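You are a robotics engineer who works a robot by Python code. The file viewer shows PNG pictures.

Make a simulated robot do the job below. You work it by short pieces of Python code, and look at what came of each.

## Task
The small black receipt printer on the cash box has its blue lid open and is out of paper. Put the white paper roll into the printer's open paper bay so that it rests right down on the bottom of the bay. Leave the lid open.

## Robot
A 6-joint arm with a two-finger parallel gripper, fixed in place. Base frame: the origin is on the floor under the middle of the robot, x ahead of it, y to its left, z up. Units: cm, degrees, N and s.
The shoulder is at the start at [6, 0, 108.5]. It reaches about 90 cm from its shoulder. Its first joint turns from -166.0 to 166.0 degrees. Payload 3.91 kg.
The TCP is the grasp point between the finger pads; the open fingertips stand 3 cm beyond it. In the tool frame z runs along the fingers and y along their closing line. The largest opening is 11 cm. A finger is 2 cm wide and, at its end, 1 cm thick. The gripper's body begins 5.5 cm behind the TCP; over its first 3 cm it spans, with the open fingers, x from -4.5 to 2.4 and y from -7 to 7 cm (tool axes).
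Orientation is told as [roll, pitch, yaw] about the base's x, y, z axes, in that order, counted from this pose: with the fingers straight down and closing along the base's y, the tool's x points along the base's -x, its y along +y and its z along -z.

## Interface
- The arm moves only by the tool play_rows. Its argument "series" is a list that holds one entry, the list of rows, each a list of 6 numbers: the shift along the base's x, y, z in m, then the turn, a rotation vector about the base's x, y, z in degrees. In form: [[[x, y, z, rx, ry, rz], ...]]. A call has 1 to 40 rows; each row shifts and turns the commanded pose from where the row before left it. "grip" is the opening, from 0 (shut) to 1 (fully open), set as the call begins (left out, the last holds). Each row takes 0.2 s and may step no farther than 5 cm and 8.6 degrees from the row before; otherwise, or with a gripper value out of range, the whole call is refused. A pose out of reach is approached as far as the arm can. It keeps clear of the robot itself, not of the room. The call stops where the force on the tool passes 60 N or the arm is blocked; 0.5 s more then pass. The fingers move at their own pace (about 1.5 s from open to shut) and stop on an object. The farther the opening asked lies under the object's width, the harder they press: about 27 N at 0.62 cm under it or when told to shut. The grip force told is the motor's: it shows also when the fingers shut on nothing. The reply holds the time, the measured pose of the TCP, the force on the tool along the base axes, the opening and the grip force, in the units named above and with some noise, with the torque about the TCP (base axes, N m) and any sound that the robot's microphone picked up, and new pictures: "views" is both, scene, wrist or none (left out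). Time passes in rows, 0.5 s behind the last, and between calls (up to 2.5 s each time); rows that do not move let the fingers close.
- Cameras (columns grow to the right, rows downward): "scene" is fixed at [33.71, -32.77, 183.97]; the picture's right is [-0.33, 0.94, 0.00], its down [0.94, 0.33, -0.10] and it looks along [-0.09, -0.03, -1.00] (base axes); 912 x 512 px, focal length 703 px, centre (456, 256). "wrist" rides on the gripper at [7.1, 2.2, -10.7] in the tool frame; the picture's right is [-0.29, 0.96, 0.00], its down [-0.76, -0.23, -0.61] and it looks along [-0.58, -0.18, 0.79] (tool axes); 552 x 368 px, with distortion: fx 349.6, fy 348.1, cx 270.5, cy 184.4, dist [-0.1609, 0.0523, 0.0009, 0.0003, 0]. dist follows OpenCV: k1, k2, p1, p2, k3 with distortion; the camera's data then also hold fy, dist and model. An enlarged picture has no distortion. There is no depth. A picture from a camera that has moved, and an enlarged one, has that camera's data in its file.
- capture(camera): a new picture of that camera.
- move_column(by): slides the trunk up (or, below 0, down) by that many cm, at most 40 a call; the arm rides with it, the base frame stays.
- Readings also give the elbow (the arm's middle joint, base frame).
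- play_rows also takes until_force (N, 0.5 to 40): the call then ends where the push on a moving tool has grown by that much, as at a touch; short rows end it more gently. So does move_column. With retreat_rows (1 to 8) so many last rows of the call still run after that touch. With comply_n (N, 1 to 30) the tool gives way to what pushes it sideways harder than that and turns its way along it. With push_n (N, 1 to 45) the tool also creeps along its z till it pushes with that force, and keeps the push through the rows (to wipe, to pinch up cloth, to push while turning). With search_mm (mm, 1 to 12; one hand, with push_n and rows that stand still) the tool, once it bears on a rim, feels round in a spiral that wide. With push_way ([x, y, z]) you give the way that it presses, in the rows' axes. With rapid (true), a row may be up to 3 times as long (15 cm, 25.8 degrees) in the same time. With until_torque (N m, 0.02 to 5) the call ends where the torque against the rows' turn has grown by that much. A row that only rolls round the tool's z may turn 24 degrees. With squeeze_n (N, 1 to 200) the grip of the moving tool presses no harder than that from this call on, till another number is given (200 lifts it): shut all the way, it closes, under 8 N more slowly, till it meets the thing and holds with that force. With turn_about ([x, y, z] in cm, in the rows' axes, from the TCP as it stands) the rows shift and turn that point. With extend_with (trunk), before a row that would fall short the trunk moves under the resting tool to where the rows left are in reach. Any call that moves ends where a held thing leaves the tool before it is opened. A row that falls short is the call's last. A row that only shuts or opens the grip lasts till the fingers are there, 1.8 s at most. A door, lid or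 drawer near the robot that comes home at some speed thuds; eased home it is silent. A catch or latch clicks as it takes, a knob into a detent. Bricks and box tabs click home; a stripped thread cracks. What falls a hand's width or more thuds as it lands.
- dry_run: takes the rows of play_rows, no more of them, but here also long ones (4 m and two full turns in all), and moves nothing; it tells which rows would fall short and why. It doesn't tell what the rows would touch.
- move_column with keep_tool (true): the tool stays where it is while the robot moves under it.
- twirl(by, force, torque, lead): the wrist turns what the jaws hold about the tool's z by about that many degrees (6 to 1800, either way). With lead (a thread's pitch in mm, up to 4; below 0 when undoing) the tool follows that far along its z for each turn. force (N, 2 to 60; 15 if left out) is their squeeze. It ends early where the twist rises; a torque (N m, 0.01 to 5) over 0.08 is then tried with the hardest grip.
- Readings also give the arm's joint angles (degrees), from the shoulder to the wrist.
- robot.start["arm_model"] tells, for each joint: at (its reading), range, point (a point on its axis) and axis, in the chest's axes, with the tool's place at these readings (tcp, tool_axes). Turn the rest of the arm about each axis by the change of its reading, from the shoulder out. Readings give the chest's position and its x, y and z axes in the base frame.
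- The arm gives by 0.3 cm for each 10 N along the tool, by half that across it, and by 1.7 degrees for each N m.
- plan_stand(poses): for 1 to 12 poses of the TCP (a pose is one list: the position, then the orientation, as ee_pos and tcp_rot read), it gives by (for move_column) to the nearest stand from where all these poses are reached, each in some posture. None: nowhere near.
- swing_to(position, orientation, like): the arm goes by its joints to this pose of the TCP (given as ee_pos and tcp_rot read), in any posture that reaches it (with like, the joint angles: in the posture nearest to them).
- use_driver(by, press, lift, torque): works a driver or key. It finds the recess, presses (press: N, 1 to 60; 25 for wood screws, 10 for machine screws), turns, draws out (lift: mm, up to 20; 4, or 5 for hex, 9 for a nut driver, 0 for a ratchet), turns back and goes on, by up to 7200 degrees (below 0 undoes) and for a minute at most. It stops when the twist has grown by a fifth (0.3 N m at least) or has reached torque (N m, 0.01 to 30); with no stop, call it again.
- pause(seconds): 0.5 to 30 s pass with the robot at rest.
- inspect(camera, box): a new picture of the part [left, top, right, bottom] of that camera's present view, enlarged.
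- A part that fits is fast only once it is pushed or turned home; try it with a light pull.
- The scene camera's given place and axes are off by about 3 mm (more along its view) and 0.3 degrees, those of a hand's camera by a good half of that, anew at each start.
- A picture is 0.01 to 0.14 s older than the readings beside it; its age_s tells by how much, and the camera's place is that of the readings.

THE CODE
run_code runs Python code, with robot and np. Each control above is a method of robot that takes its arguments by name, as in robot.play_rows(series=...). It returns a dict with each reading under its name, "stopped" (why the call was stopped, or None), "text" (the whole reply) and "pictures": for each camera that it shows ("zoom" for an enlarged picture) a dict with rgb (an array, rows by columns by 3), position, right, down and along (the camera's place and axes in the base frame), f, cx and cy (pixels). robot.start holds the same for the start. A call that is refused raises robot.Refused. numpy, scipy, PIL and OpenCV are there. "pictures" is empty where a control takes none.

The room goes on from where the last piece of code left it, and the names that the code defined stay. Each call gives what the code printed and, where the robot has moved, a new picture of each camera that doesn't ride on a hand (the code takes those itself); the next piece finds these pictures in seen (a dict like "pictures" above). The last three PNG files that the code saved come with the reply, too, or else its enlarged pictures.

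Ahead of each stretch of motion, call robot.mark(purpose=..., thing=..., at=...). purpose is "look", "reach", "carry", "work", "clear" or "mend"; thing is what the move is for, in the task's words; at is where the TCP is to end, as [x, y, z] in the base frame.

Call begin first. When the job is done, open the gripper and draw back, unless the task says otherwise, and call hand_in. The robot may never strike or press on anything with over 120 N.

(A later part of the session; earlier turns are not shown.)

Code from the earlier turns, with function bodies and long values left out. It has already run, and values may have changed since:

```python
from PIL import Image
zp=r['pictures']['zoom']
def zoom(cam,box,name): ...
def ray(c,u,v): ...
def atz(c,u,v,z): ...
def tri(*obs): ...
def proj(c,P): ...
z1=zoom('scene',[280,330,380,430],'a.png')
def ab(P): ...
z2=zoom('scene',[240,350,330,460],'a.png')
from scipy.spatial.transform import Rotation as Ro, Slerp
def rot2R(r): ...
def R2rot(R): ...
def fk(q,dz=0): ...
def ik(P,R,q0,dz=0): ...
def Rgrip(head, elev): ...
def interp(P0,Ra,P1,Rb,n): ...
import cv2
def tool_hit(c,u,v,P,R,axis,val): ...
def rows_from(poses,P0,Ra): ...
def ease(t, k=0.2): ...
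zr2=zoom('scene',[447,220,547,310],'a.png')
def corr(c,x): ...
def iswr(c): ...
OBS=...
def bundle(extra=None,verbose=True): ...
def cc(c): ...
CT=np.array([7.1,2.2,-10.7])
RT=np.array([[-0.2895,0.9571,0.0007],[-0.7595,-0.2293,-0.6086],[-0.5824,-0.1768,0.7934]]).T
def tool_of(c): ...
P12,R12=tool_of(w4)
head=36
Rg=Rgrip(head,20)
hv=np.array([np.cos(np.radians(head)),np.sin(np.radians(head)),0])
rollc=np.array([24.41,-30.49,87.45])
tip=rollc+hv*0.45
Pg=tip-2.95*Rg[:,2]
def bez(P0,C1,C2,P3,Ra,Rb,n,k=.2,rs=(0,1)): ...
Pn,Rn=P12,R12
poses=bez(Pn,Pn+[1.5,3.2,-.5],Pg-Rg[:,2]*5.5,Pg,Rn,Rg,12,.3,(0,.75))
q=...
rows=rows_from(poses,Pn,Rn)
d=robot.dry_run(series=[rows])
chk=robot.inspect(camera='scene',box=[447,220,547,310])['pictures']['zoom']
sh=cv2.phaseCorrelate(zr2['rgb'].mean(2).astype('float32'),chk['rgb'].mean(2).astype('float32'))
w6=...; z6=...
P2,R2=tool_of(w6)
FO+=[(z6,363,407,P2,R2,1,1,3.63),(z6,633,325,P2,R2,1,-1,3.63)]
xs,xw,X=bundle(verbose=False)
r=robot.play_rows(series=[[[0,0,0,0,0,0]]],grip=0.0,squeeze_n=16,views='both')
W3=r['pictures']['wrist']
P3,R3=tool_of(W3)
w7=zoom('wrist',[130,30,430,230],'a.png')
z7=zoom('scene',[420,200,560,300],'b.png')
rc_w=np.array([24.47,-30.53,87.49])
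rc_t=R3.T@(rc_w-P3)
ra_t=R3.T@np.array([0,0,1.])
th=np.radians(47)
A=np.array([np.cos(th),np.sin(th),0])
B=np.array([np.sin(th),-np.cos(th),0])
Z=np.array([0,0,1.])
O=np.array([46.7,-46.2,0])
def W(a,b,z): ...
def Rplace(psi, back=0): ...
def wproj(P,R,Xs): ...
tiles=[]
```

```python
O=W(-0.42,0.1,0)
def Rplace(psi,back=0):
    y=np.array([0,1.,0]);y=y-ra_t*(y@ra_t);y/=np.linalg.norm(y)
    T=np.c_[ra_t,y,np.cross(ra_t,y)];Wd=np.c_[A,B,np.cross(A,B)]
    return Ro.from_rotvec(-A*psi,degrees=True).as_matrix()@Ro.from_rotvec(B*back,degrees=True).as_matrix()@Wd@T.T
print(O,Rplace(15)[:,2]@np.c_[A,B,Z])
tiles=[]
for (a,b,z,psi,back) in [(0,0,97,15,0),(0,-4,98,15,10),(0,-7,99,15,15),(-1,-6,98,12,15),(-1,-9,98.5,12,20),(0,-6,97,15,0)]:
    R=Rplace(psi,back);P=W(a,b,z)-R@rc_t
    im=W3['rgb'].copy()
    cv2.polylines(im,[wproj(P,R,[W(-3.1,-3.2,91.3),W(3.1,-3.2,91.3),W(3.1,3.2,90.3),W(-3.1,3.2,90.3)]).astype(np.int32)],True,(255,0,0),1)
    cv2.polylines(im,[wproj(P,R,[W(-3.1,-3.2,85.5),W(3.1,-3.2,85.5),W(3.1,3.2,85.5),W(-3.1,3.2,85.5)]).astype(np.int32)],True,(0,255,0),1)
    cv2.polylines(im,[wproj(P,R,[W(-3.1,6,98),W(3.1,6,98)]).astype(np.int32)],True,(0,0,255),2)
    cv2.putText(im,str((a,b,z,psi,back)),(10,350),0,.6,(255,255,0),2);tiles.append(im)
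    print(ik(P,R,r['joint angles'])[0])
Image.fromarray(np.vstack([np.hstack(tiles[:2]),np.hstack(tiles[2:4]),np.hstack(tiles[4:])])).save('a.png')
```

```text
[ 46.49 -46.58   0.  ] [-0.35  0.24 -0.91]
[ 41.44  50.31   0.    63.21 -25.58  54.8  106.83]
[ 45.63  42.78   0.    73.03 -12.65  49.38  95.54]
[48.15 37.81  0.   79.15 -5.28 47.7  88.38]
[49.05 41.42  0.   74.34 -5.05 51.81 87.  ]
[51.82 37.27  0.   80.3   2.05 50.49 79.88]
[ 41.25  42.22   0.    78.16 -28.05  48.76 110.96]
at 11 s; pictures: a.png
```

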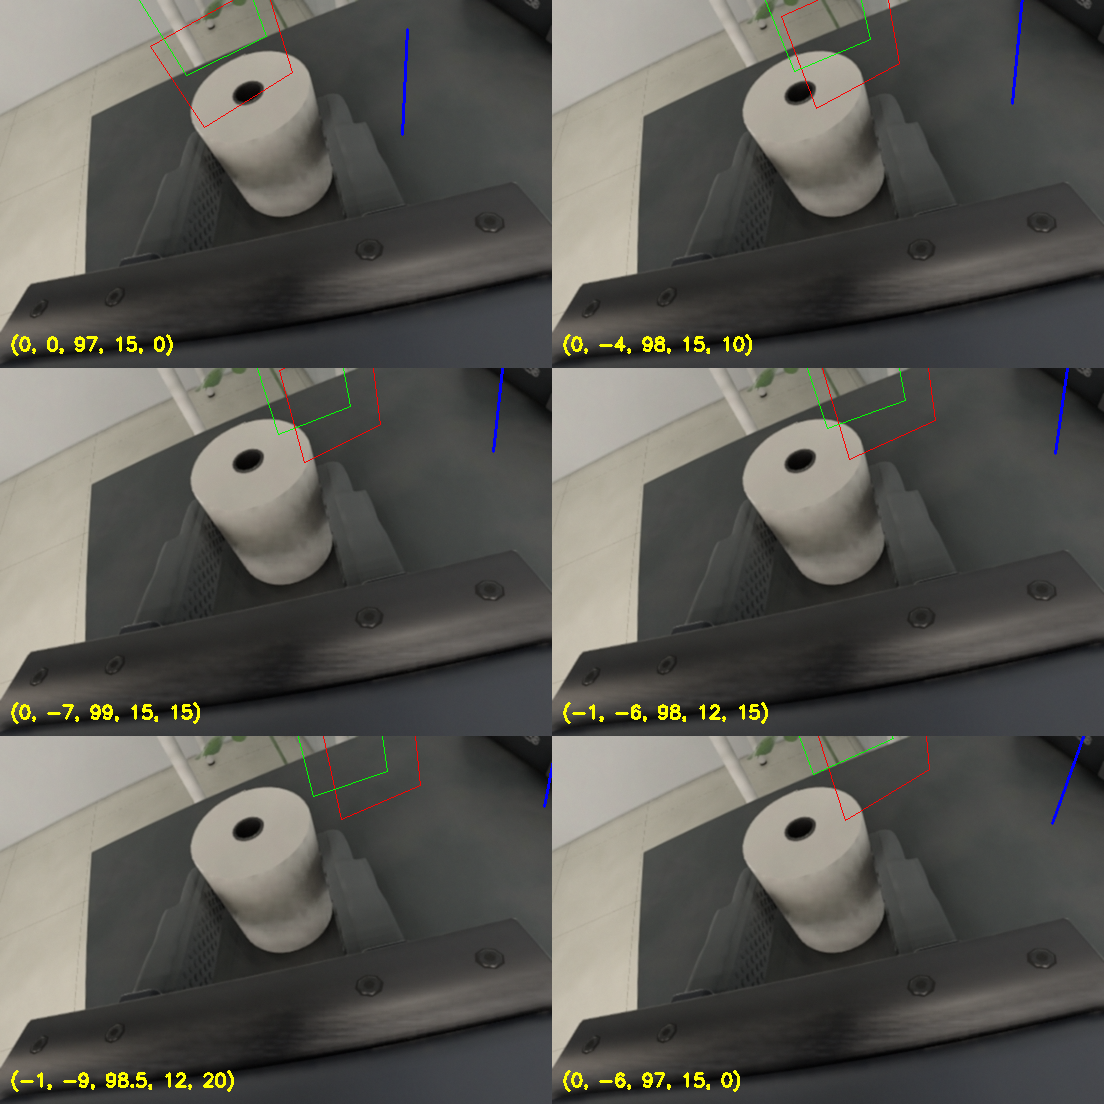

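```python
Rv=Rplace(10,15);cv_=W(0,-8,98.5)
cp=bez(rc_w,rc_w+[0,0,9],W(0,-17,100.5),cv_,R3,Rv,20,.25,(0.08,1))
poses=[(c-R@rc_t,R) for c,R in cp]
rows=rows_from(poses,P3,R3);rr=np.array(rows);print(np.linalg.norm(rr[:,:3],axis=1).max(),np.linalg.norm(rr[:,3:],axis=1).max())
q=np.array(r['joint angles'])
for (P,R),(c,_) in zip(poses,cp):
    q,e=ik(P,R,q);pt=fk(q)[2]
    print(ab(c),q,'wrist',ab(pt[5]),'body',ab(P+R@np.array([-4.5,6,-7])))
d=robot.dry_run(series=[rows]);print(d['text'])
if 'every row' in d['text'] and np.linalg.norm(rr[:,3:],axis=1).max()<8.6:
    robot.mark(purpose='carry',thing='white paper roll',at=[float(x) for x in W(0,0.8,90.5)-Rplace(15)@rc_t])
    r=robot.play_rows(series=[rows],views='both');print(r['text'])
    W4=r['pictures']['wrist'];P4,R4=tool_of(W4);print(P4,poses[-1][0],Ro.from_matrix(R4@Rv.T).as_rotvec(degrees=True))
    Image.fromarray(W4['rgb']).save('a.png')
    w8=zoom('wrist',[290,0,460,115],'b.png')
    w9=zoom('wrist',[130,30,430,230],'c.png')
```

```text
0.018498343951848045 5.456335753419628
[ -3.28 -27.04  87.67] [88.89 63.78  0.   90.47 50.64 85.45 20.76] wrist [-24.51 -31.23  95.71] body [-14.77 -23.19  86.83]
[ -3.27 -27.02  88.2 ] [88.87 63.    0.   90.76 50.63 85.75 21.15] wrist [-24.51 -31.21  96.24] body [-14.76 -23.17  87.36]
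[ -3.25 -26.94  89.06] [88.76 61.75  0.   91.16 50.68 86.25 21.84] wrist [-24.48 -31.13  97.1 ] body [-14.74 -23.08  88.22]
[ -3.18 -26.72  90.2 ] [88.17 58.82  0.   92.33 50.34 85.16 22.98] wrist [-24.09 -30.88  99.04] body [-14.68 -22.84  89.8 ]
[ -3.04 -26.26  91.57] [86.78 54.06  0.   94.14 49.42 82.07 24.88] wrist [-23.13 -30.37 102.16] body [-14.52 -22.35  92.16]
[ -2.83 -25.55  92.96] [84.81 49.18  0.   95.52 48.27 78.68 27.5 ] wrist [-21.84 -29.61 105.41] body [-14.19 -21.6   94.65]
[ -2.57 -24.63  94.22] [82.42 44.82  0.   96.27 46.84 75.3  30.66] wrist [-20.33 -28.65 108.41] body [-13.71 -20.65  96.98]
[ -2.28 -23.54  95.33] [79.65 41.04  0.   96.43 44.98 71.93 34.33] wrist [-18.63 -27.52 111.14] body [-13.09 -19.52  99.14]
[ -1.97 -22.29  96.3 ] [76.56 37.92  0.   96.04 42.55 68.57 38.52] wrist [-16.75 -26.24 113.58] body [-12.35 -18.24 101.13]
[ -1.64 -20.9   97.12] [73.22 35.49  0.   95.13 39.43 65.31 43.21] wrist [-14.73 -24.82 115.73] body [-11.5  -16.82 102.92]
[ -1.31 -19.39  97.8 ] [69.69 33.8   0.   93.76 35.53 62.22 48.4 ] wrist [-12.59 -23.3  117.56] body [-10.57 -15.28 104.51]
[ -1.   -17.77  98.33] [66.08 32.84  0.   91.98 30.83 59.43 54.03] wrist [-10.37 -21.68 119.06] body [ -9.56 -13.65 105.9 ]
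[ -0.71 -16.08  98.7 ] [62.46 32.6   0.   89.83 25.34 57.06 60.06] wrist [ -8.08 -20.   120.23] body [ -8.49 -11.94 107.06]
[ -0.45 -14.33  98.93] [58.91 33.04  0.   87.37 19.16 55.22 66.35] wrist [ -5.76 -18.26 121.05] body [ -7.39 -10.17 107.99]
[ -0.24 -12.54  99.  ] [55.52 34.1   0.   84.65 12.43 53.97 72.76] wrist [ -3.44 -16.48 121.53] body [ -6.27  -8.37 108.69]
[ -0.1  -10.9   98.94] [52.65 35.55  0.   82.02  6.08 53.37 78.47] wrist [ -1.37 -14.87 121.64] body [ -5.27  -6.73 109.11]
[-0.03 -9.63 98.8 ] [50.55 36.97  0.   79.88  1.05 53.25 82.78] wrist [  0.2  -13.63 121.53] body [ -4.5   -5.46 109.29]
[-0.01 -8.72 98.65] [49.13 38.13  0.   78.3  -2.55 53.33 85.75] wrist [  1.3  -12.74 121.34] body [ -3.96  -4.55 109.35]
[-0.   -8.18 98.54] [48.32 38.88  0.   77.34 -4.71 53.45 87.49] wrist [  1.95 -12.21 121.19] body [ -3.64  -4.01 109.35]
[-0.  -8.  98.5] [48.05 39.13  0.   77.01 -5.42 53.49 88.05] wrist [  2.16 -12.03 121.13] body [ -3.54  -3.83 109.35]
every row is in reach
time_s: 15.1
ee_pos: [40.77, -40.72, 101.18]
tcp_rot: [10.1, -5.2, -133.7]
ft_force: [0.0, 1.1, -1.0]
ft_torque: [0.01, -0.01, -0.03]
gripper_width: 4.49
finger_force: 14.2
joint angles: [48.0, 38.5, 0.0, 77.5, -5.3, 53.3, 88.1]
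elbow: [19.79, -14.91, 138.92]
joints allow a turn about the tool's z of: [80.0, -260.0]
trunk travel left (down, up): [-52.5, 6.5]
chest position: [0.33, -0.32, 108.54]
chest axes: [[1.0, -0.0001, -0.0032], [0.0001, 1.0, 0.0029], [0.0032, -0.0029, 1.0]]
[ 40.55 -40.58 101.22] [ 40.49 -40.6  101.03] [-0.01 -0.2   0.07]
b.png {'position': array([ 46.29, -34.95, 111.47]), 'right': array([ 0.49, -0.85,  0.19]), 'down': array([-0.73, -0.28,  0.62]), 'along': array([-0.47, -0.45, -0.76]), 'f': 980.1, 'cx': -42.4, 'cy': 569.2, 'age_s': 0.027} (372, 552, 3)
c.png {'position': array([ 46.29, -34.95, 111.47]), 'right': array([ 0.49, -0.85,  0.19]), 'down': array([-0.73, -0.28,  0.62]), 'along': array([-0.47, -0.45, -0.76]), 'f': 604.2, 'cx': 257.6, 'cy': 288.3, 'age_s': 0.027} (372, 552, 3)
at 15 s; pictures: scene, a.png, b.png, c.png
```

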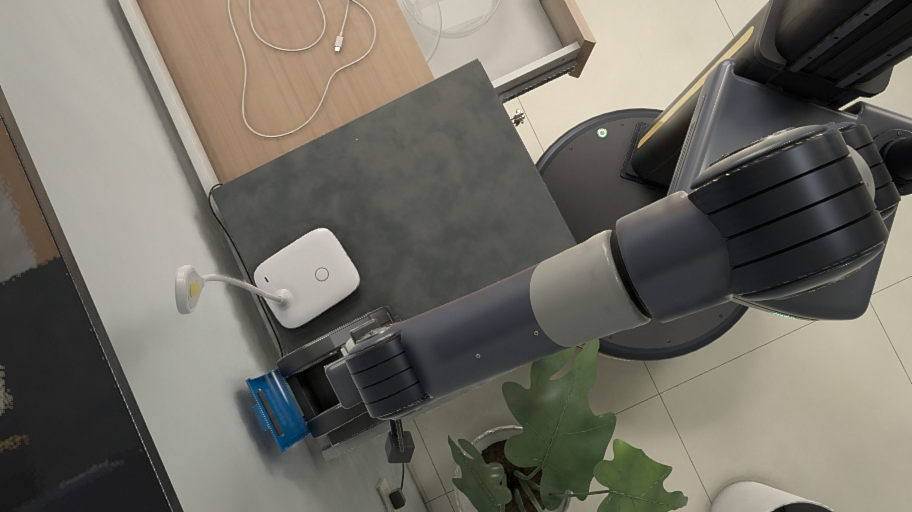

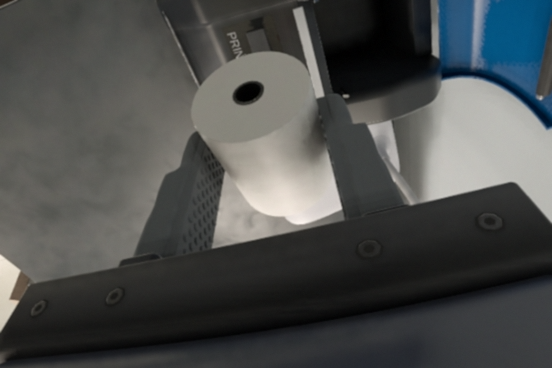

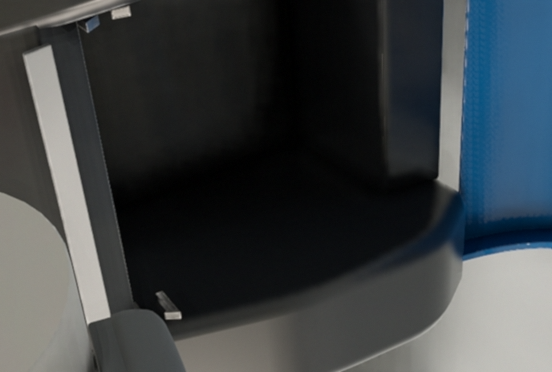

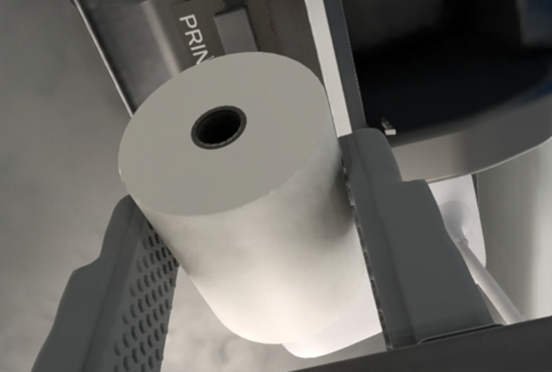

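```python
def avg(cam,box,n=6):
    ims=[]
    for i in range(n):
        z=robot.inspect(camera=cam,box=box)['pictures']['zoom'];ims.append(z['rgb'].astype(float))
    z=dict(z);z['rgb']=np.mean(ims,0);return z
def show(z,name,gain=1,gam=1,s=2):
    a=np.clip(z['rgb']/255*gain,0,1)**gam*255
    Image.fromarray(cv2.resize(a.astype('uint8'),None,fx=s,fy=s,interpolation=cv2.INTER_CUBIC)).save(name)
w8=avg('wrist',[290,0,460,115]);show(w8,'a.png',4,.7)
w10=avg('wrist',[400,0,552,150],2);show(w10,'b.png',1.3,.8)
w11=avg('wrist',[220,0,360,100],2);show(w11,'c.png',1.5,.7)
for z in (w8,w10,w11): print(z['position'],z['f'],z['cx'],z['cy'])
```

```text
[ 46.29 -34.95 111.47] 980.1 -42.4 569.2
[ 46.29 -34.95 111.47] 743.8 -131.1 447.6
[ 46.29 -34.95 111.47] 1177.0 206.0 660.6
at 15 s; pictures: a.png, b.png, c.png
```

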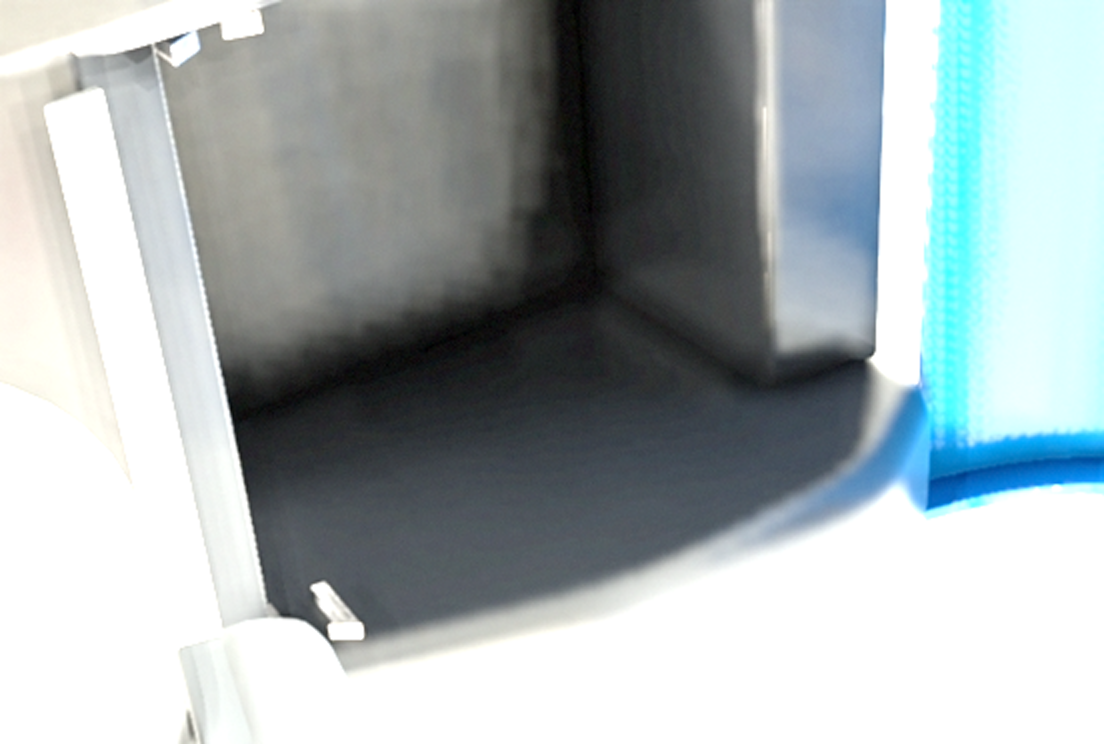

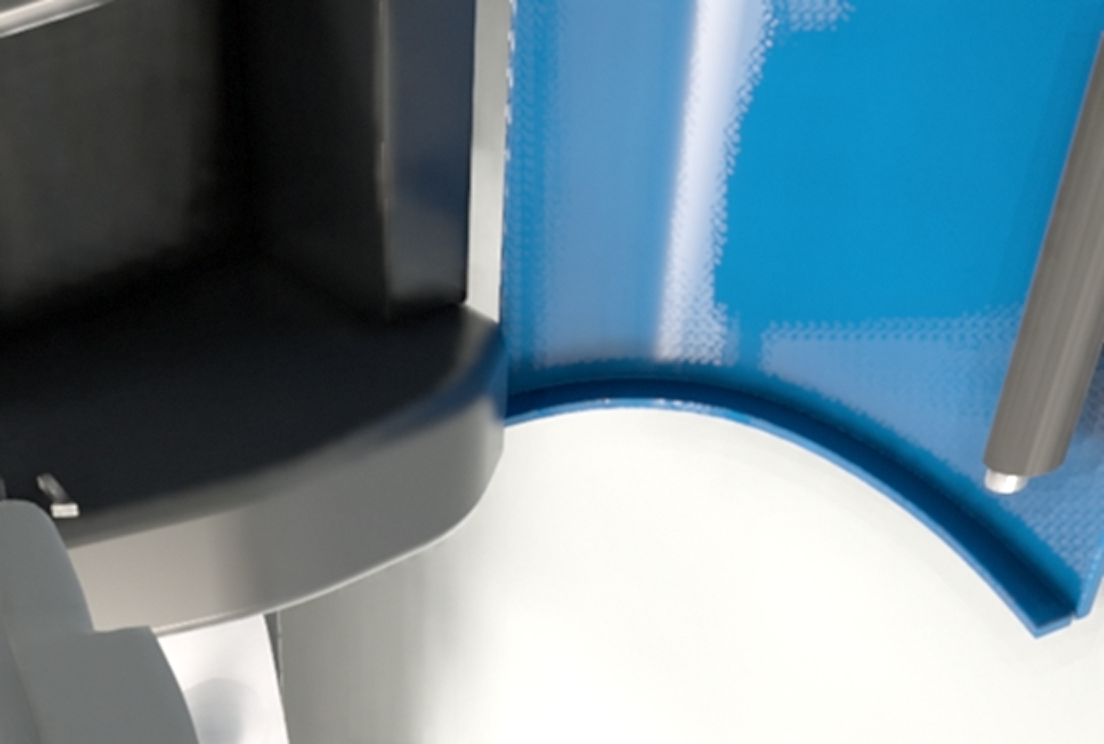

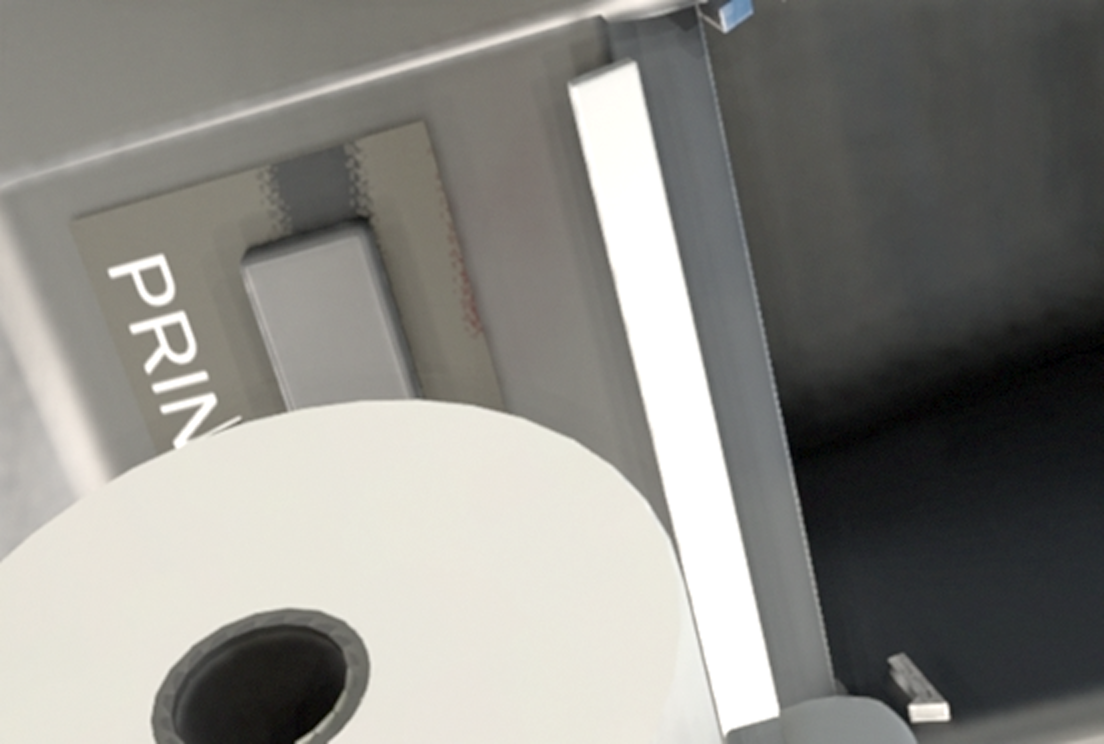

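```python
def h(u,v): return ((u-.5)/2,(v-.5)/2)
OBS['cutRf']=[(z1,636,302),(w11,*h(569,86))]
OBS['cutRb']=[(z1,621,311),(w11,*h(637,63))]
OBS['lab1']=[(z1,678,280),(w11,*h(425,122))]
OBS['lab2']=[(z1,780,224),(w11,*h(73,218))]
OBS['lugL']=[(z1,462,122),(w11,*h(929,712))]
OBS['platenL']=[(z2,337,183),(w10,*h(1005,487))]
xs,xw,X=bundle()
for n in X: print(n,ab(X[n]))
for n,o in dict(floorL=[(z1,313,213),(w8,*h(597,283))],backtopL=[(z1,275,225),(w8,*h(775,378))],frontL=[(z1,493,110),(w8,*h(268,612))],frontR=[(z1,600,325),(w8,*h(155,45))],lugLbase=[(z1,463,125),(w8,*h(320,585))],lugR=[(z1,575,340),(w8,*h(243,25))],lugR2=[(z1,594,329),(w8,*h(185,48))],lidtipL=[(z2,292,131),(w10,*h(1036,637))]).items():
    p,e=tri(*[(cc(c),u,v) for c,u,v in o]);print(n,ab(p),np.round(e,2))
def hit_ab(c,u,v,axis,val):
    p,d=ray(cc(c),u,v);p=ab(p);d=np.array([d@A,d@B,d[2]]);return p+d*(val-p[axis])/d[axis]
print('floor/side line',[hit_ab(w8,*h(u,v),0,-3.1) for u,v in [(240,422),(400,355),(597,283)]])
print('side wall top',[hit_ab(w8,*h(u,v),0,-3.1) for u,v in [(350,655),(500,615),(650,570),(800,500),(860,450),(880,370)]])
print('back top',[hit_ab(w8,*h(u,v),2,88.7) for u,v in [(765,0),(775,378),(886,0),(874,350)]])
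```

```text
scene [-0.03  0.03  0.25  0.12 -0.17  0.19] wrist [-0.01 -0.2   0.23 -0.03  0.19  0.03] g [ 0.    0.11 -0.01] cost 11.868371204361887
[-0.13  0.11  0.5   0.47 -0.69  0.78 -0.05 -1.18  0.91 -0.15  0.94  0.15
  0.03  1.37 -0.08  0.11 -0.44  0.4   1.03  0.15  0.4   0.44 -1.27 -0.15
  0.2  -0.49  1.34  0.01 -0.1   0.11  0.23 -0.08  0.05  0.08 -0.24 -0.05
 -0.17  0.41  0.17  0.25  0.28 -0.4  -0.02  0.77 -0.51  0.85 -0.3  -0.52
  0.4  -0.58  0.23 -0.08  0.04 -0.09  0.02 -0.04  0.   -0.04 -0.   -0.14
  0.11 -0.19  0.08 -0.12  0.35 -0.21  0.25 -1.   -0.21  0.44  0.36  0.08
 -0.23  0.26 -1.4   0.26 -0.38  0.56  0.11 -0.43  0.34  0.59  0.63  0.91
  0.44 -0.48 -1.12 -0.69 -0.19 -0.24 -0.05  0.04]
roll0 [ 20.5  -38.98  90.3 ]
roll1 [ 24.49 -30.52  90.31]
open [ 40.6  -43.28  91.35]
print [ 42.8  -40.88  91.35]
speck [ 13.37 -55.38  84.6 ]
lampb [ 33.33 -52.95  86.69]
cutRf [ 45.34 -41.39  92.23]
cutRb [ 45.69 -41.69  92.4 ]
lab1 [ 44.55 -40.64  91.82]
lab2 [ 42.49 -38.75  90.73]
lugL [ 42.58 -47.04  92.51]
platenL [ 48.7  -52.65  98.93]
roll0 [-12.17 -24.18  90.3 ]
roll1 [ -3.26 -27.03  90.31]
open [-1.6  -6.55 91.35]
print [ 1.65 -6.58 91.35]
speck [-29.02 -18.21  84.6 ]
lampb [-13.63  -5.28  86.69]
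cutRf [ 3.01 -4.37 92.23]
cutRb [ 3.03 -3.92 92.4 ]
lab1 [ 3.02 -5.46 91.82]
lab2 [ 3.   -8.26 90.73]
lugL [-3.   -2.54 92.51]
platenL [-2.93  5.77 98.93]
floorL [-2.97  3.11 86.71] [0.04 0.04]
backtopL [-2.94  3.23 90.78] [0.08 0.08]
frontL [-2.94 -3.18 91.67] [0.05 0.05]
frontR [ 3.1  -3.24 91.91] [0. 0.]
lugLbase [-2.99 -2.38 91.42] [0.04 0.04]
lugR [ 3.13 -2.59 92.46] [0.02 0.02]
lugR2 [ 3.11 -3.12 92.4 ] [0.02 0.02]
lidtipL [-4.61  6.   99.61] [0.01 0.01]
floor/side line [array([-3.1 , -1.73, 86.52]), array([-3.1 ,  0.58, 86.34]), array([-3.1 ,  3.29, 86.4 ])]
side wall top [array([-3.1 , -2.63, 92.84]), array([-3.1 , -1.06, 93.14]), array([-3.1 ,  0.52, 93.33]), array([-3.1 ,  2.32, 93.07]), array([-3.1 ,  3.29, 92.55]), array([-3.1 ,  4.38, 91.1 ])]
back top [array([ 0.38,  4.34, 88.7 ]), array([-4.06,  4.47, 88.7 ]), array([-0.1 ,  5.76, 88.7 ]), array([-4.18,  5.77, 88.7 ])]
at 15 s; pictures: none, as the robot has not moved
```

```python
w9=avg('wrist',[130,30,430,230],3);c9=cc(w9)
def cyl_overlay(z,P,R,ct,at,rad,L,name,extra=[]):
    im=cv2.resize(np.clip(z['rgb'],0,255).astype('uint8'),None,fx=2,fy=2,interpolation=cv2.INTER_CUBIC)
    C=P+R@ct;ax=R@at;e1=np.cross(ax,R[:,1]);e1/=np.linalg.norm(e1);e2=np.cross(ax,e1)
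    for s in (1,-1):
        for t in np.radians(np.arange(0,360,6)):
            u=proj(cc(z),C+s*L/2*ax+rad*(e1*np.cos(t)+e2*np.sin(t)))*2+.5;cv2.circle(im,(int(round(u[0])),int(round(u[1]))),1,(255,0,0),-1)
    for p,q_ in extra:
        for t in np.linspace(0,1,25):
            u=proj(cc(z),p+(q_-p)*t)*2+.5;cv2.circle(im,(int(round(u[0])),int(round(u[1]))),1,(0,255,0),-1)
    Image.fromarray(im).save(name)
top,e=tri((cc(z7),494.3,333.5),(cc(w7),219.3,127.3));print(top,e)
top_t=R3.T@(top-P3);rc_t=top_t-2.85*ra_t;print(rc_t)
cyl_overlay(w9,P4,R4,rc_t,ra_t,2.3,5.7,'a.png')
# clearances in the b-z plane
def pts_tool(w):
    out={}
    for sy,n in ((1,'back'),(-1,'front')):
        g=[]
        for x in np.linspace(-1,1,5):
            for z in np.linspace(-5.5,3,35):
                t=1.08 if z>.45 else 1.58
                for y in (w/2,w/2+t): g.append((x,sy*y,z))
        out[n]=np.array(g)
    out['body']=np.array([(x,5.55,z) for x in np.linspace(-2.4,2.4,13) for z in np.linspace(-5.5,-12,20)])
    return out
def boxd(p,b0,b1,z1):
    db=np.maximum(np.maximum(b0-p[:,1],p[:,1]-b1),0);dz=np.maximum(p[:,2]-z1,0);d=np.hypot(db,dz)
    ins=(db==0)&(dz==0);d[ins]=-np.minimum(np.minimum(p[ins,1]-b0,b1-p[ins,1]),z1-p[ins,2]);return d.min()
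for psi in (8,10,12,14):
  for z0 in (91.0,91.2):
    R=Rplace(psi);P=W(.06,.8,z0)-R@rc_t;T={k:np.array([ab(P+R@x) for x in v]) for k,v in pts_tool(5.05).items()}
    pl=T['body'][T['body'][:,0]<3.3]
    print(psi,z0,'back %.2f front %.2f cutter %.2f platen %.2f bodyb %.2f'%(boxd(T['back'],3.25,5,90.72),boxd(T['front'],-9,-3.2,91.8),boxd(T['front'],-9,-3.9,92.4),np.hypot(pl[:,1]-5.77,pl[:,2]-98.93).min()-.47,T['body'][:,1].max()),'finger a max',max(T[k][T[k][:,2]<93.3][:,0].max() for k in ('back','front')).round(2))
```

```text
[ 24.48 -30.49  90.23] [0.004772730121164322, 0.004772730121149875]
[-0.14 -0.    2.66]
8 91.0 back -0.08 front 0.25 cutter 0.35 platen 0.18 bodyb 5.34 finger a max 2.29
8 91.2 back 0.12 front 0.27 cutter 0.38 platen 0.31 bodyb 5.34 finger a max 2.21
10 91.0 back 0.01 front 0.20 cutter 0.28 platen 0.51 bodyb 5.08 finger a max 2.38
10 91.2 back 0.21 front 0.23 cutter 0.32 platen 0.63 bodyb 5.08 finger a max 2.29
12 91.0 back 0.10 front 0.14 cutter 0.20 platen 0.84 bodyb 4.81 finger a max 2.38
12 91.2 back 0.30 front 0.18 cutter 0.25 platen 0.95 bodyb 4.81 finger a max 2.29
14 91.0 back 0.20 front 0.01 cutter 0.12 platen 1.16 bodyb 4.53 finger a max 2.47
14 91.2 back 0.40 front 0.13 cutter 0.17 platen 1.27 bodyb 4.53 finger a max 2.38
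at 15 s; pictures: a.png
```

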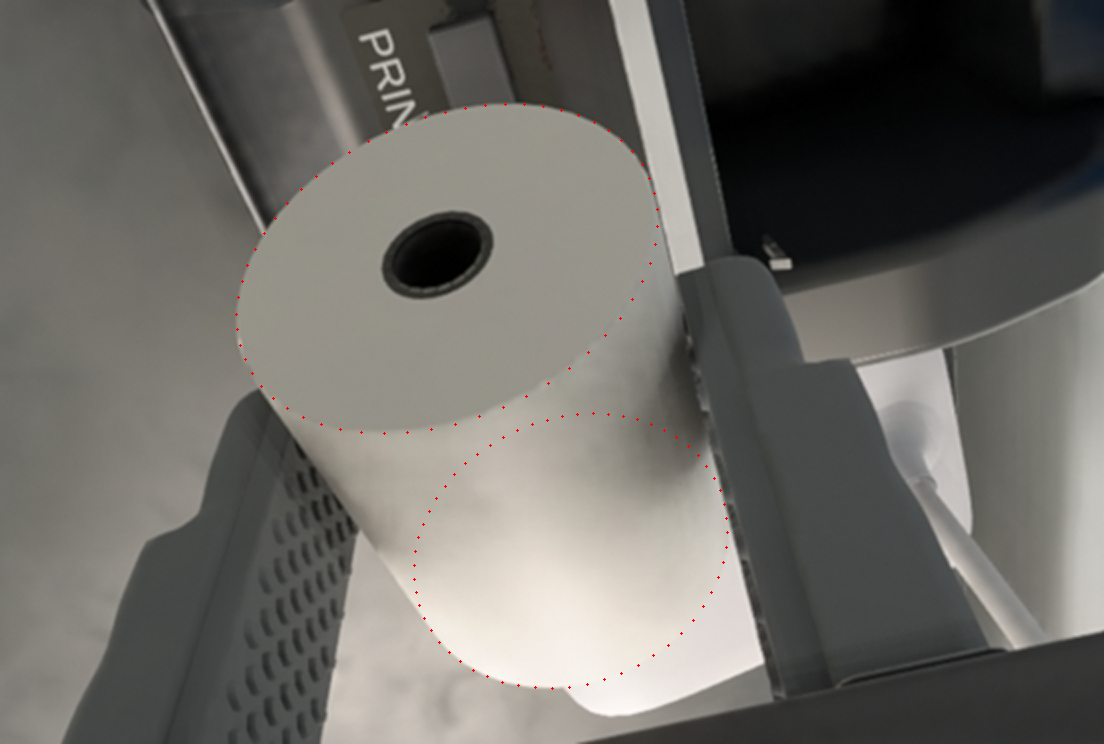

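```python
Rp=Rplace(11)
c_now=P4+R4@rc_t;c_h=W(.06,.45,95.9);c_end=W(.06,.8,91.15)
cp=bez(c_now,c_now+B*4,c_h+Z*2.2-B*.8,c_h,R4,Rp,9,.3,(0,.85))
poses=[(c-R@rc_t,R) for c,R in cp]
for c,R in cp: print(ab(c))
rows=rows_from(poses,P4,R4)
d=robot.dry_run(series=[rows]);print(d['text'])
if 'every row' in d['text']:
    robot.mark(purpose='carry',thing='white paper roll',at=[float(x) for x in c_end-Rp@rc_t])
    r=robot.play_rows(series=[rows],views='both');print(r['text'])
    W5=robot.capture(camera='wrist')['pictures']['wrist'];P5,R5=tool_of(W5)
    print(ab(P5+R5@rc_t),(R5@ra_t)@np.c_[A,B,Z]*57.3,Ro.from_matrix(R5@Rp.T).as_rotvec(degrees=True))
    w12=avg('wrist',[120,0,400,190],3);show(w12,'a.png',1.5,.7)
    edges=[(W(-3,-3.2,91.75),W(3.12,-3.2,91.75)),(W(-3,3.25,90.72),W(3.12,3.25,90.72)),(W(-3,3.25,86.5),W(3.12,3.25,86.5)),(X['cutRb'],X['cutRb']-6*A),(X['lugL'],X['lugL'])]
    wb=dict(w12);wb['rgb']=np.clip(w12['rgb']/255*1.5,0,1)**.7*255
    cyl_overlay(wb,P5,R5,rc_t,ra_t,2.3,5.7,'b.png',edges)
    z8=zoom('scene',[280,330,380,430],'c.png')
```

```text
[-0.04 -7.61 98.63]
[-0.04 -6.57 98.61]
[-0.03 -4.94 98.5 ]
[-0.   -3.3  98.26]
[ 0.02 -1.87 97.87]
[ 0.04 -0.71 97.31]
[ 0.06  0.06 96.61]
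[ 0.06  0.37 96.09]
[ 0.06  0.45 95.9 ]
every row is in reach
time_s: 17.2
ee_pos: [47.38, -45.87, 97.98]
tcp_rot: [11.6, -20.1, -137.1]
ft_force: [0.0, -0.8, -0.4]
ft_torque: [0.0, 0.0, 0.01]
gripper_width: 4.49
finger_force: 15.5
joint angles: [41.2, 53.3, 0.0, 58.9, -24.2, 59.6, 104.7]
elbow: [26.56, -18.23, 132.51]
joints allow a turn about the tool's z of: [60.0, -270.0]
trunk travel left (down, up): [-52.5, 6.5]
chest position: [0.35, -0.33, 108.54]
chest axes: [[1.0, -0.0001, -0.0034], [0.0001, 1.0, 0.003], [0.0034, -0.003, 1.0]]
[ 0.02  0.53 95.54] [57.3   0.29 -0.05] [-0.04  0.02 -0.29]
c.png {'position': array([ 33.71, -32.77, 183.97]), 'right': array([-0.33,  0.94,  0.  ]), 'down': array([ 0.94,  0.33, -0.1 ]), 'along': array([-0.09, -0.03, -1.  ]), 'f': 3601.2, 'cx': 1101.1, 'cy': -378.9, 'age_s': 0.027} (512, 912, 3)
at 17 s; pictures: scene, a.png, b.png, c.png
```

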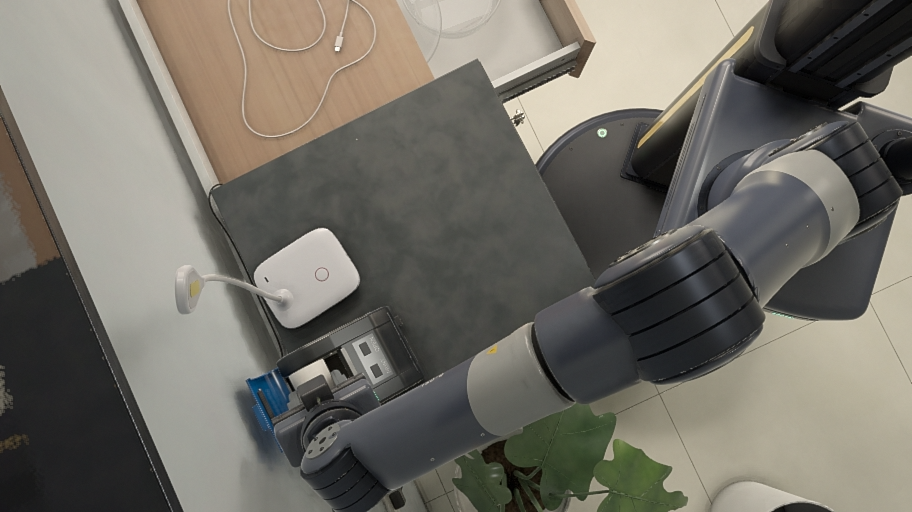

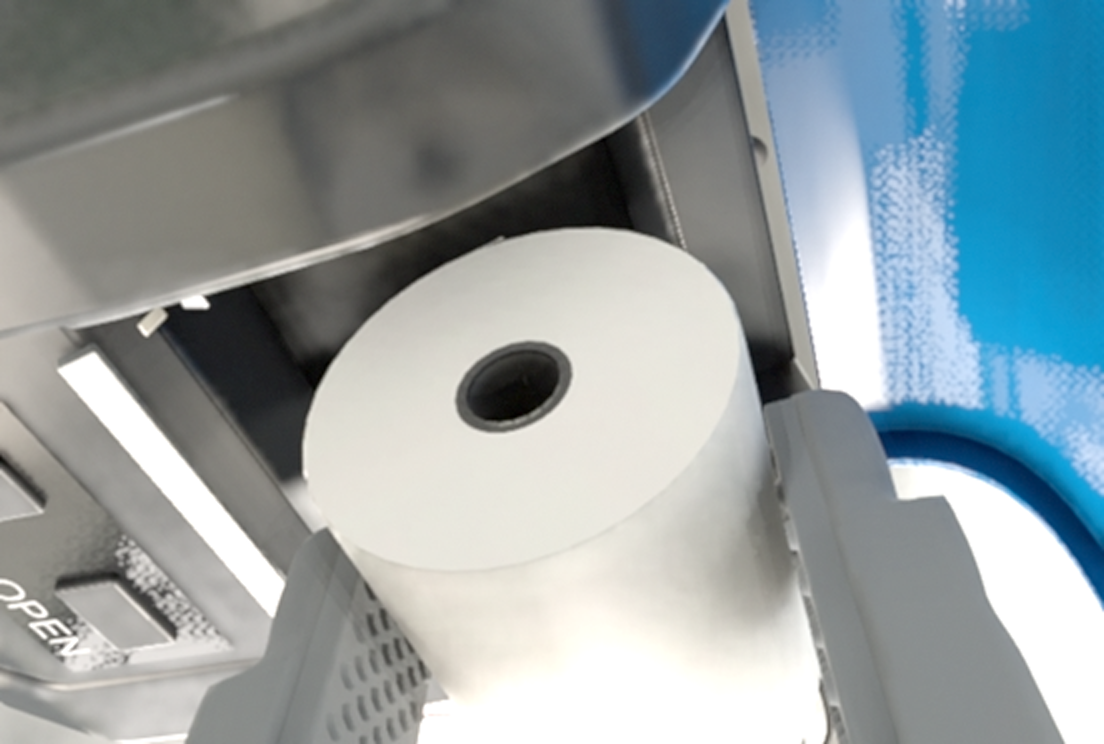

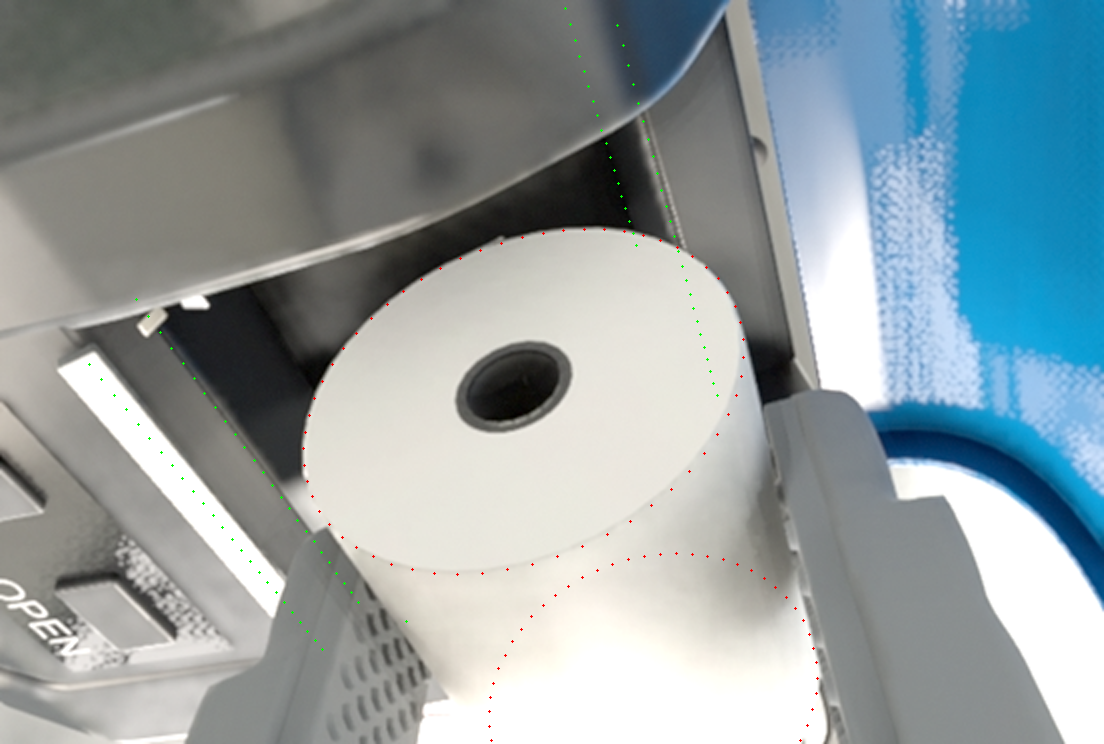

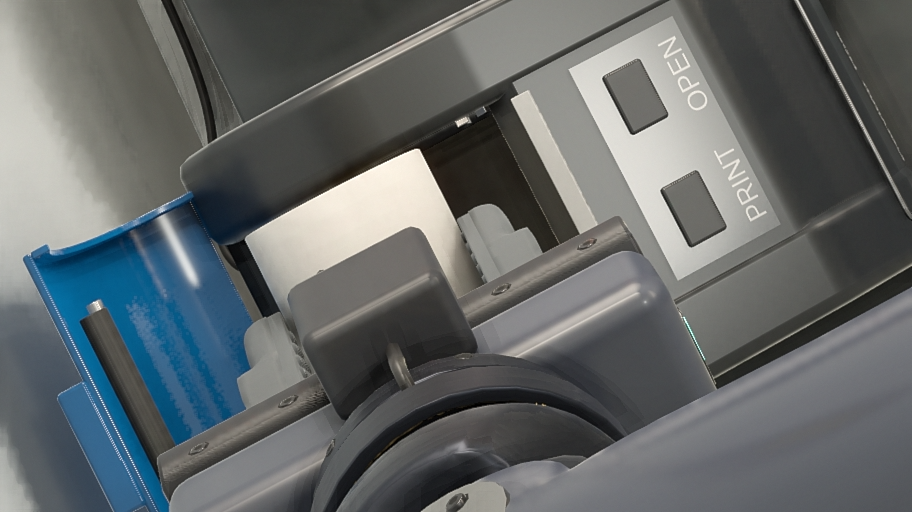

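```python
for u,v in [(419,149),(246,237)]: print('roll end',hit_ab(z8,u,v,2,95.6))
print('top of end',hit_ab(z8,335,186,2,97.8))
for n,u,v,z in [('frontL',493,110,91.75),('backL',275,225,90.72),('floorL',313,213,86.5),('floorL2',400,170,86.5),('frontR',600,325,91.75),('backR',383,443,90.72),('floorR',418,421,86.5),('wallL',400,150,93.2),('wallR',480,393,93.2)]: print(n,hit_ab(z1,u,v,2,z))
im=cv2.resize(np.clip(z1['rgb']/255*2,0,1)**.7*255,None,fx=1,fy=1).astype('uint8')
for a_,col in [(-2.79,(255,0,0)),(2.91,(255,0,0))]:
    for b_ in np.linspace(-1.5,3.1,14):
        u=proj(cc(z1),W(a_,b_,92.5));cv2.circle(im,(int(round(u[0])),int(round(u[1]))),1,col,-1)
Image.fromarray(cv2.resize(im[70:480,220:680],None,fx=2,fy=2,interpolation=cv2.INTER_CUBIC)).save('a.png')
p,e=tri((cc(z1),636,302),(cc(w12),*h(58,371)));print('cutRf again',ab(p),e)
p,e=tri((cc(z1),621,311),(cc(w12),*h(95,346)));print('cutRb again',ab(p),e)
```

```text
roll end [-2.76 -1.88 95.6 ]
roll end [-2.83  2.78 95.6 ]
top of end [-2.81 -0.15 97.8 ]
frontL [-2.95 -3.24 91.75]
backL [-2.99  3.17 90.72]
floorL [-3.    3.13 86.5 ]
floorL2 [-2.93  0.56 86.5 ]
frontR [ 3.1  -3.21 91.75]
backR [ 3.19  3.19 90.72]
floorR [ 3.19  3.1  86.5 ]
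wallL [-3.08 -0.99 93.2 ]
wallR [ 3.17 -0.07 93.2 ]
cutRf again [ 3.   -4.34 92.23] [0.009244778920351956, 0.009244778920354782]
cutRb again [ 3.02 -3.86 92.07] [0.030409156653202665, 0.030409156653207925]
at 17 s; pictures: a.png
```

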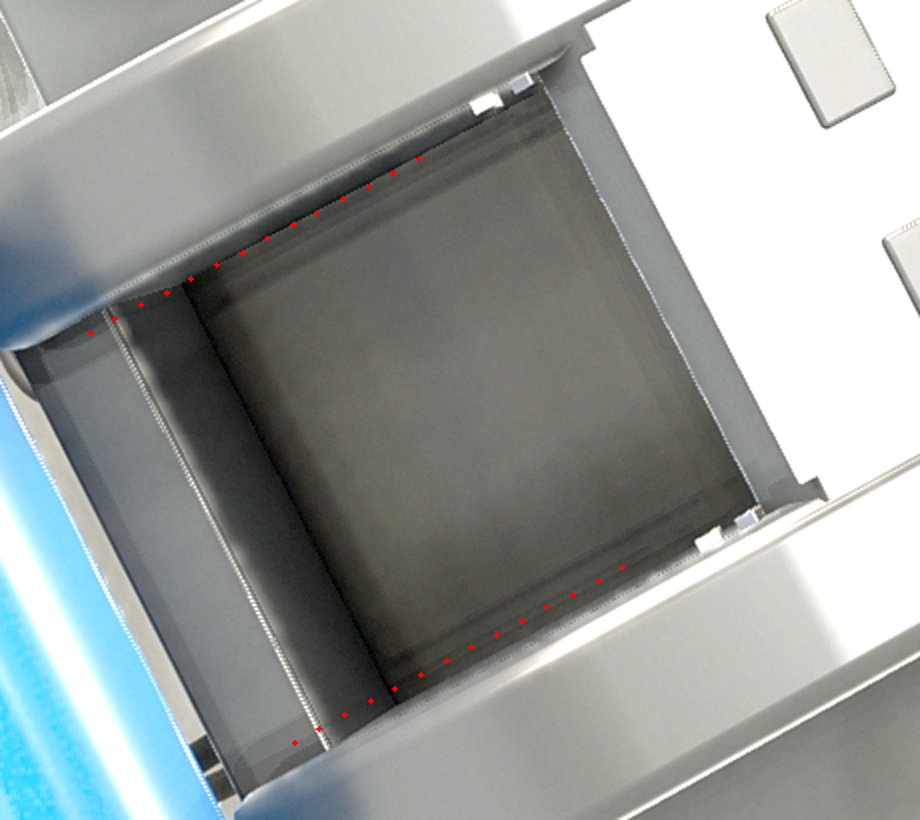

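```python
c_now=P5+R5@rc_t;c_end=W(.07,.76,91.12)
ss=np.array([.08,.2,.34,.48,.62,.74,.84,.92,.97,1.])
sl=Slerp([0,1],Ro.from_matrix([R5,Rp]))
poses=[]
for s_ in ss:
    k=min(1,s_*2.5);d_=c_end-c_now;R=sl(k).as_matrix()
    poses.append((c_now+np.array([d_[0]*k,d_[1]*k,d_[2]*s_])-R@rc_t,R))
rows=rows_from(poses,P5,R5)
robot.mark(purpose='carry',thing='white paper roll',at=[float(x) for x in poses[-1][0]])
r=robot.play_rows(series=[rows],until_force=3,views='both');print(r['text'])
W6=robot.capture(camera='wrist')['pictures']['wrist'];P6,R6=tool_of(W6)
print(ab(P6+R6@rc_t),(R6@ra_t)@np.c_[A,B,Z]*57.3)
w13=avg('wrist',[120,30,420,230],3)
wb=dict(w13);wb['rgb']=np.clip(w13['rgb']/255*1.5,0,1)**.7*255
cyl_overlay(wb,P6,R6,rc_t,ra_t,2.3,5.7,'b.png',edges)
z9=zoom('scene',[280,330,380,430],'c.png')
```

```text
time_s: 19.8
ee_pos: [47.45, -46.23, 93.79]
tcp_rot: [11.7, -20.0, -136.5]
ft_force: [-0.4, -0.7, -0.8]
ft_torque: [-0.01, -0.02, 0.02]
gripper_width: 4.49
finger_force: 14.3
joint angles: [41.3, 57.2, 0.0, 59.6, -25.4, 55.3, 106.4]
elbow: [27.84, -19.25, 130.57]
joints allow a turn about the tool's z of: [60.0, -270.0]
trunk travel left (down, up): [-52.5, 6.5]
chest position: [0.36, -0.33, 108.54]
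chest axes: [[1.0, -0.0001, -0.0034], [0.0001, 1.0, 0.003], [0.0034, -0.003, 1.0]]
[ 0.07  0.69 91.23] [57.3  -0.25 -0.02]
c.png {'position': array([ 33.71, -32.77, 183.97]), 'right': array([-0.33,  0.94,  0.  ]), 'down': array([ 0.94,  0.33, -0.1 ]), 'along': array([-0.09, -0.03, -1.  ]), 'f': 3601.2, 'cx': 1101.1, 'cy': -378.9, 'age_s': 0.018} (512, 912, 3)
at 20 s; pictures: scene, b.png, c.png
```

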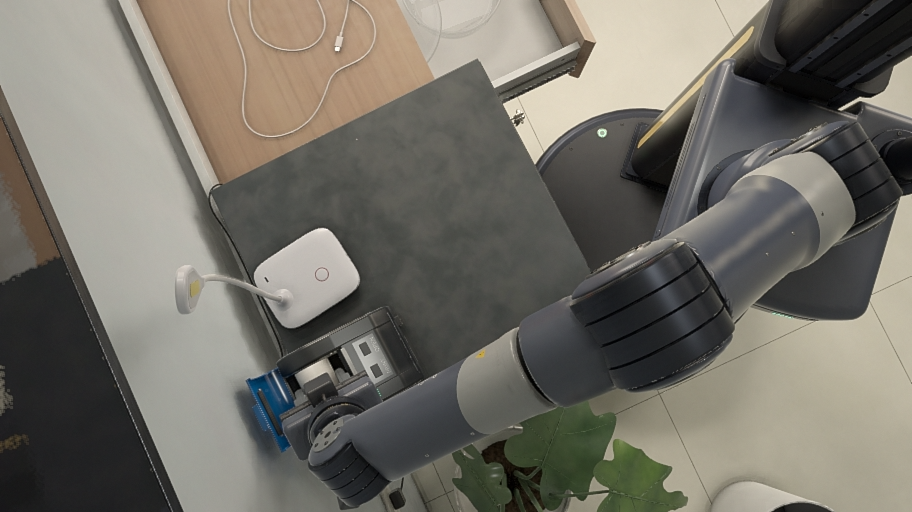

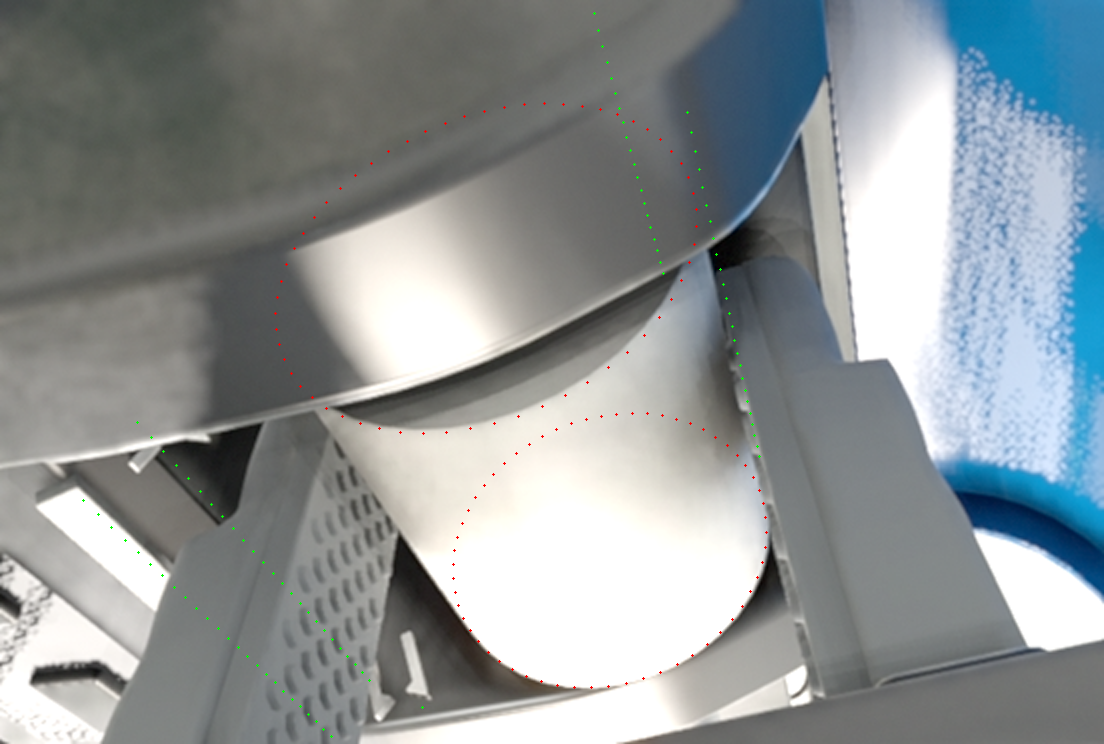

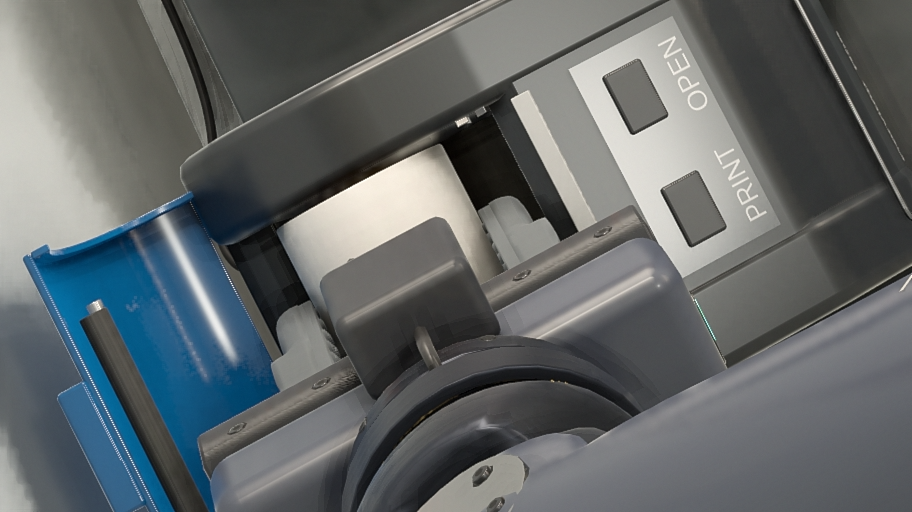

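```python
P_up=P6+Z*11-B*3.5
robot.mark(purpose='clear',thing='white paper roll',at=[float(x) for x in P6])
r=robot.play_rows(series=[[[0,0,0,0,0,0]]*2],grip=0.46,views='both');print(r['text'])
w14=avg('wrist',[120,30,420,230],2);show(w14,'a.png',1.3,.8)
z10=zoom('scene',[280,330,380,430],'c.png')
```

```text
time_s: 20.5
ee_pos: [47.52, -46.19, 93.72]
tcp_rot: [11.6, -20.0, -136.5]
ft_force: [0.3, -0.4, -0.4]
mean force: [-0.2, -0.41, 0.29]
ft_torque: [-0.05, -0.01, 0.0]
gripper_width: 5.12
finger_force: 0.1
joint angles: [41.2, 57.2, 0.0, 59.6, -25.3, 55.4, 106.4]
elbow: [27.84, -19.25, 130.57]
joints allow a turn about the tool's z of: [60.0, -270.0]
trunk travel left (down, up): [-52.5, 6.5]
chest position: [0.35, -0.33, 108.54]
chest axes: [[1.0, -0.0001, -0.0034], [0.0001, 1.0, 0.003], [0.0034, -0.003, 1.0]]
c.png {'position': array([ 33.71, -32.77, 183.97]), 'right': array([-0.33,  0.94,  0.  ]), 'down': array([ 0.94,  0.33, -0.1 ]), 'along': array([-0.09, -0.03, -1.  ]), 'f': 3601.2, 'cx': 1101.1, 'cy': -378.9, 'age_s': 0.031} (512, 912, 3)
at 21 s; pictures: scene, a.png, c.png
```

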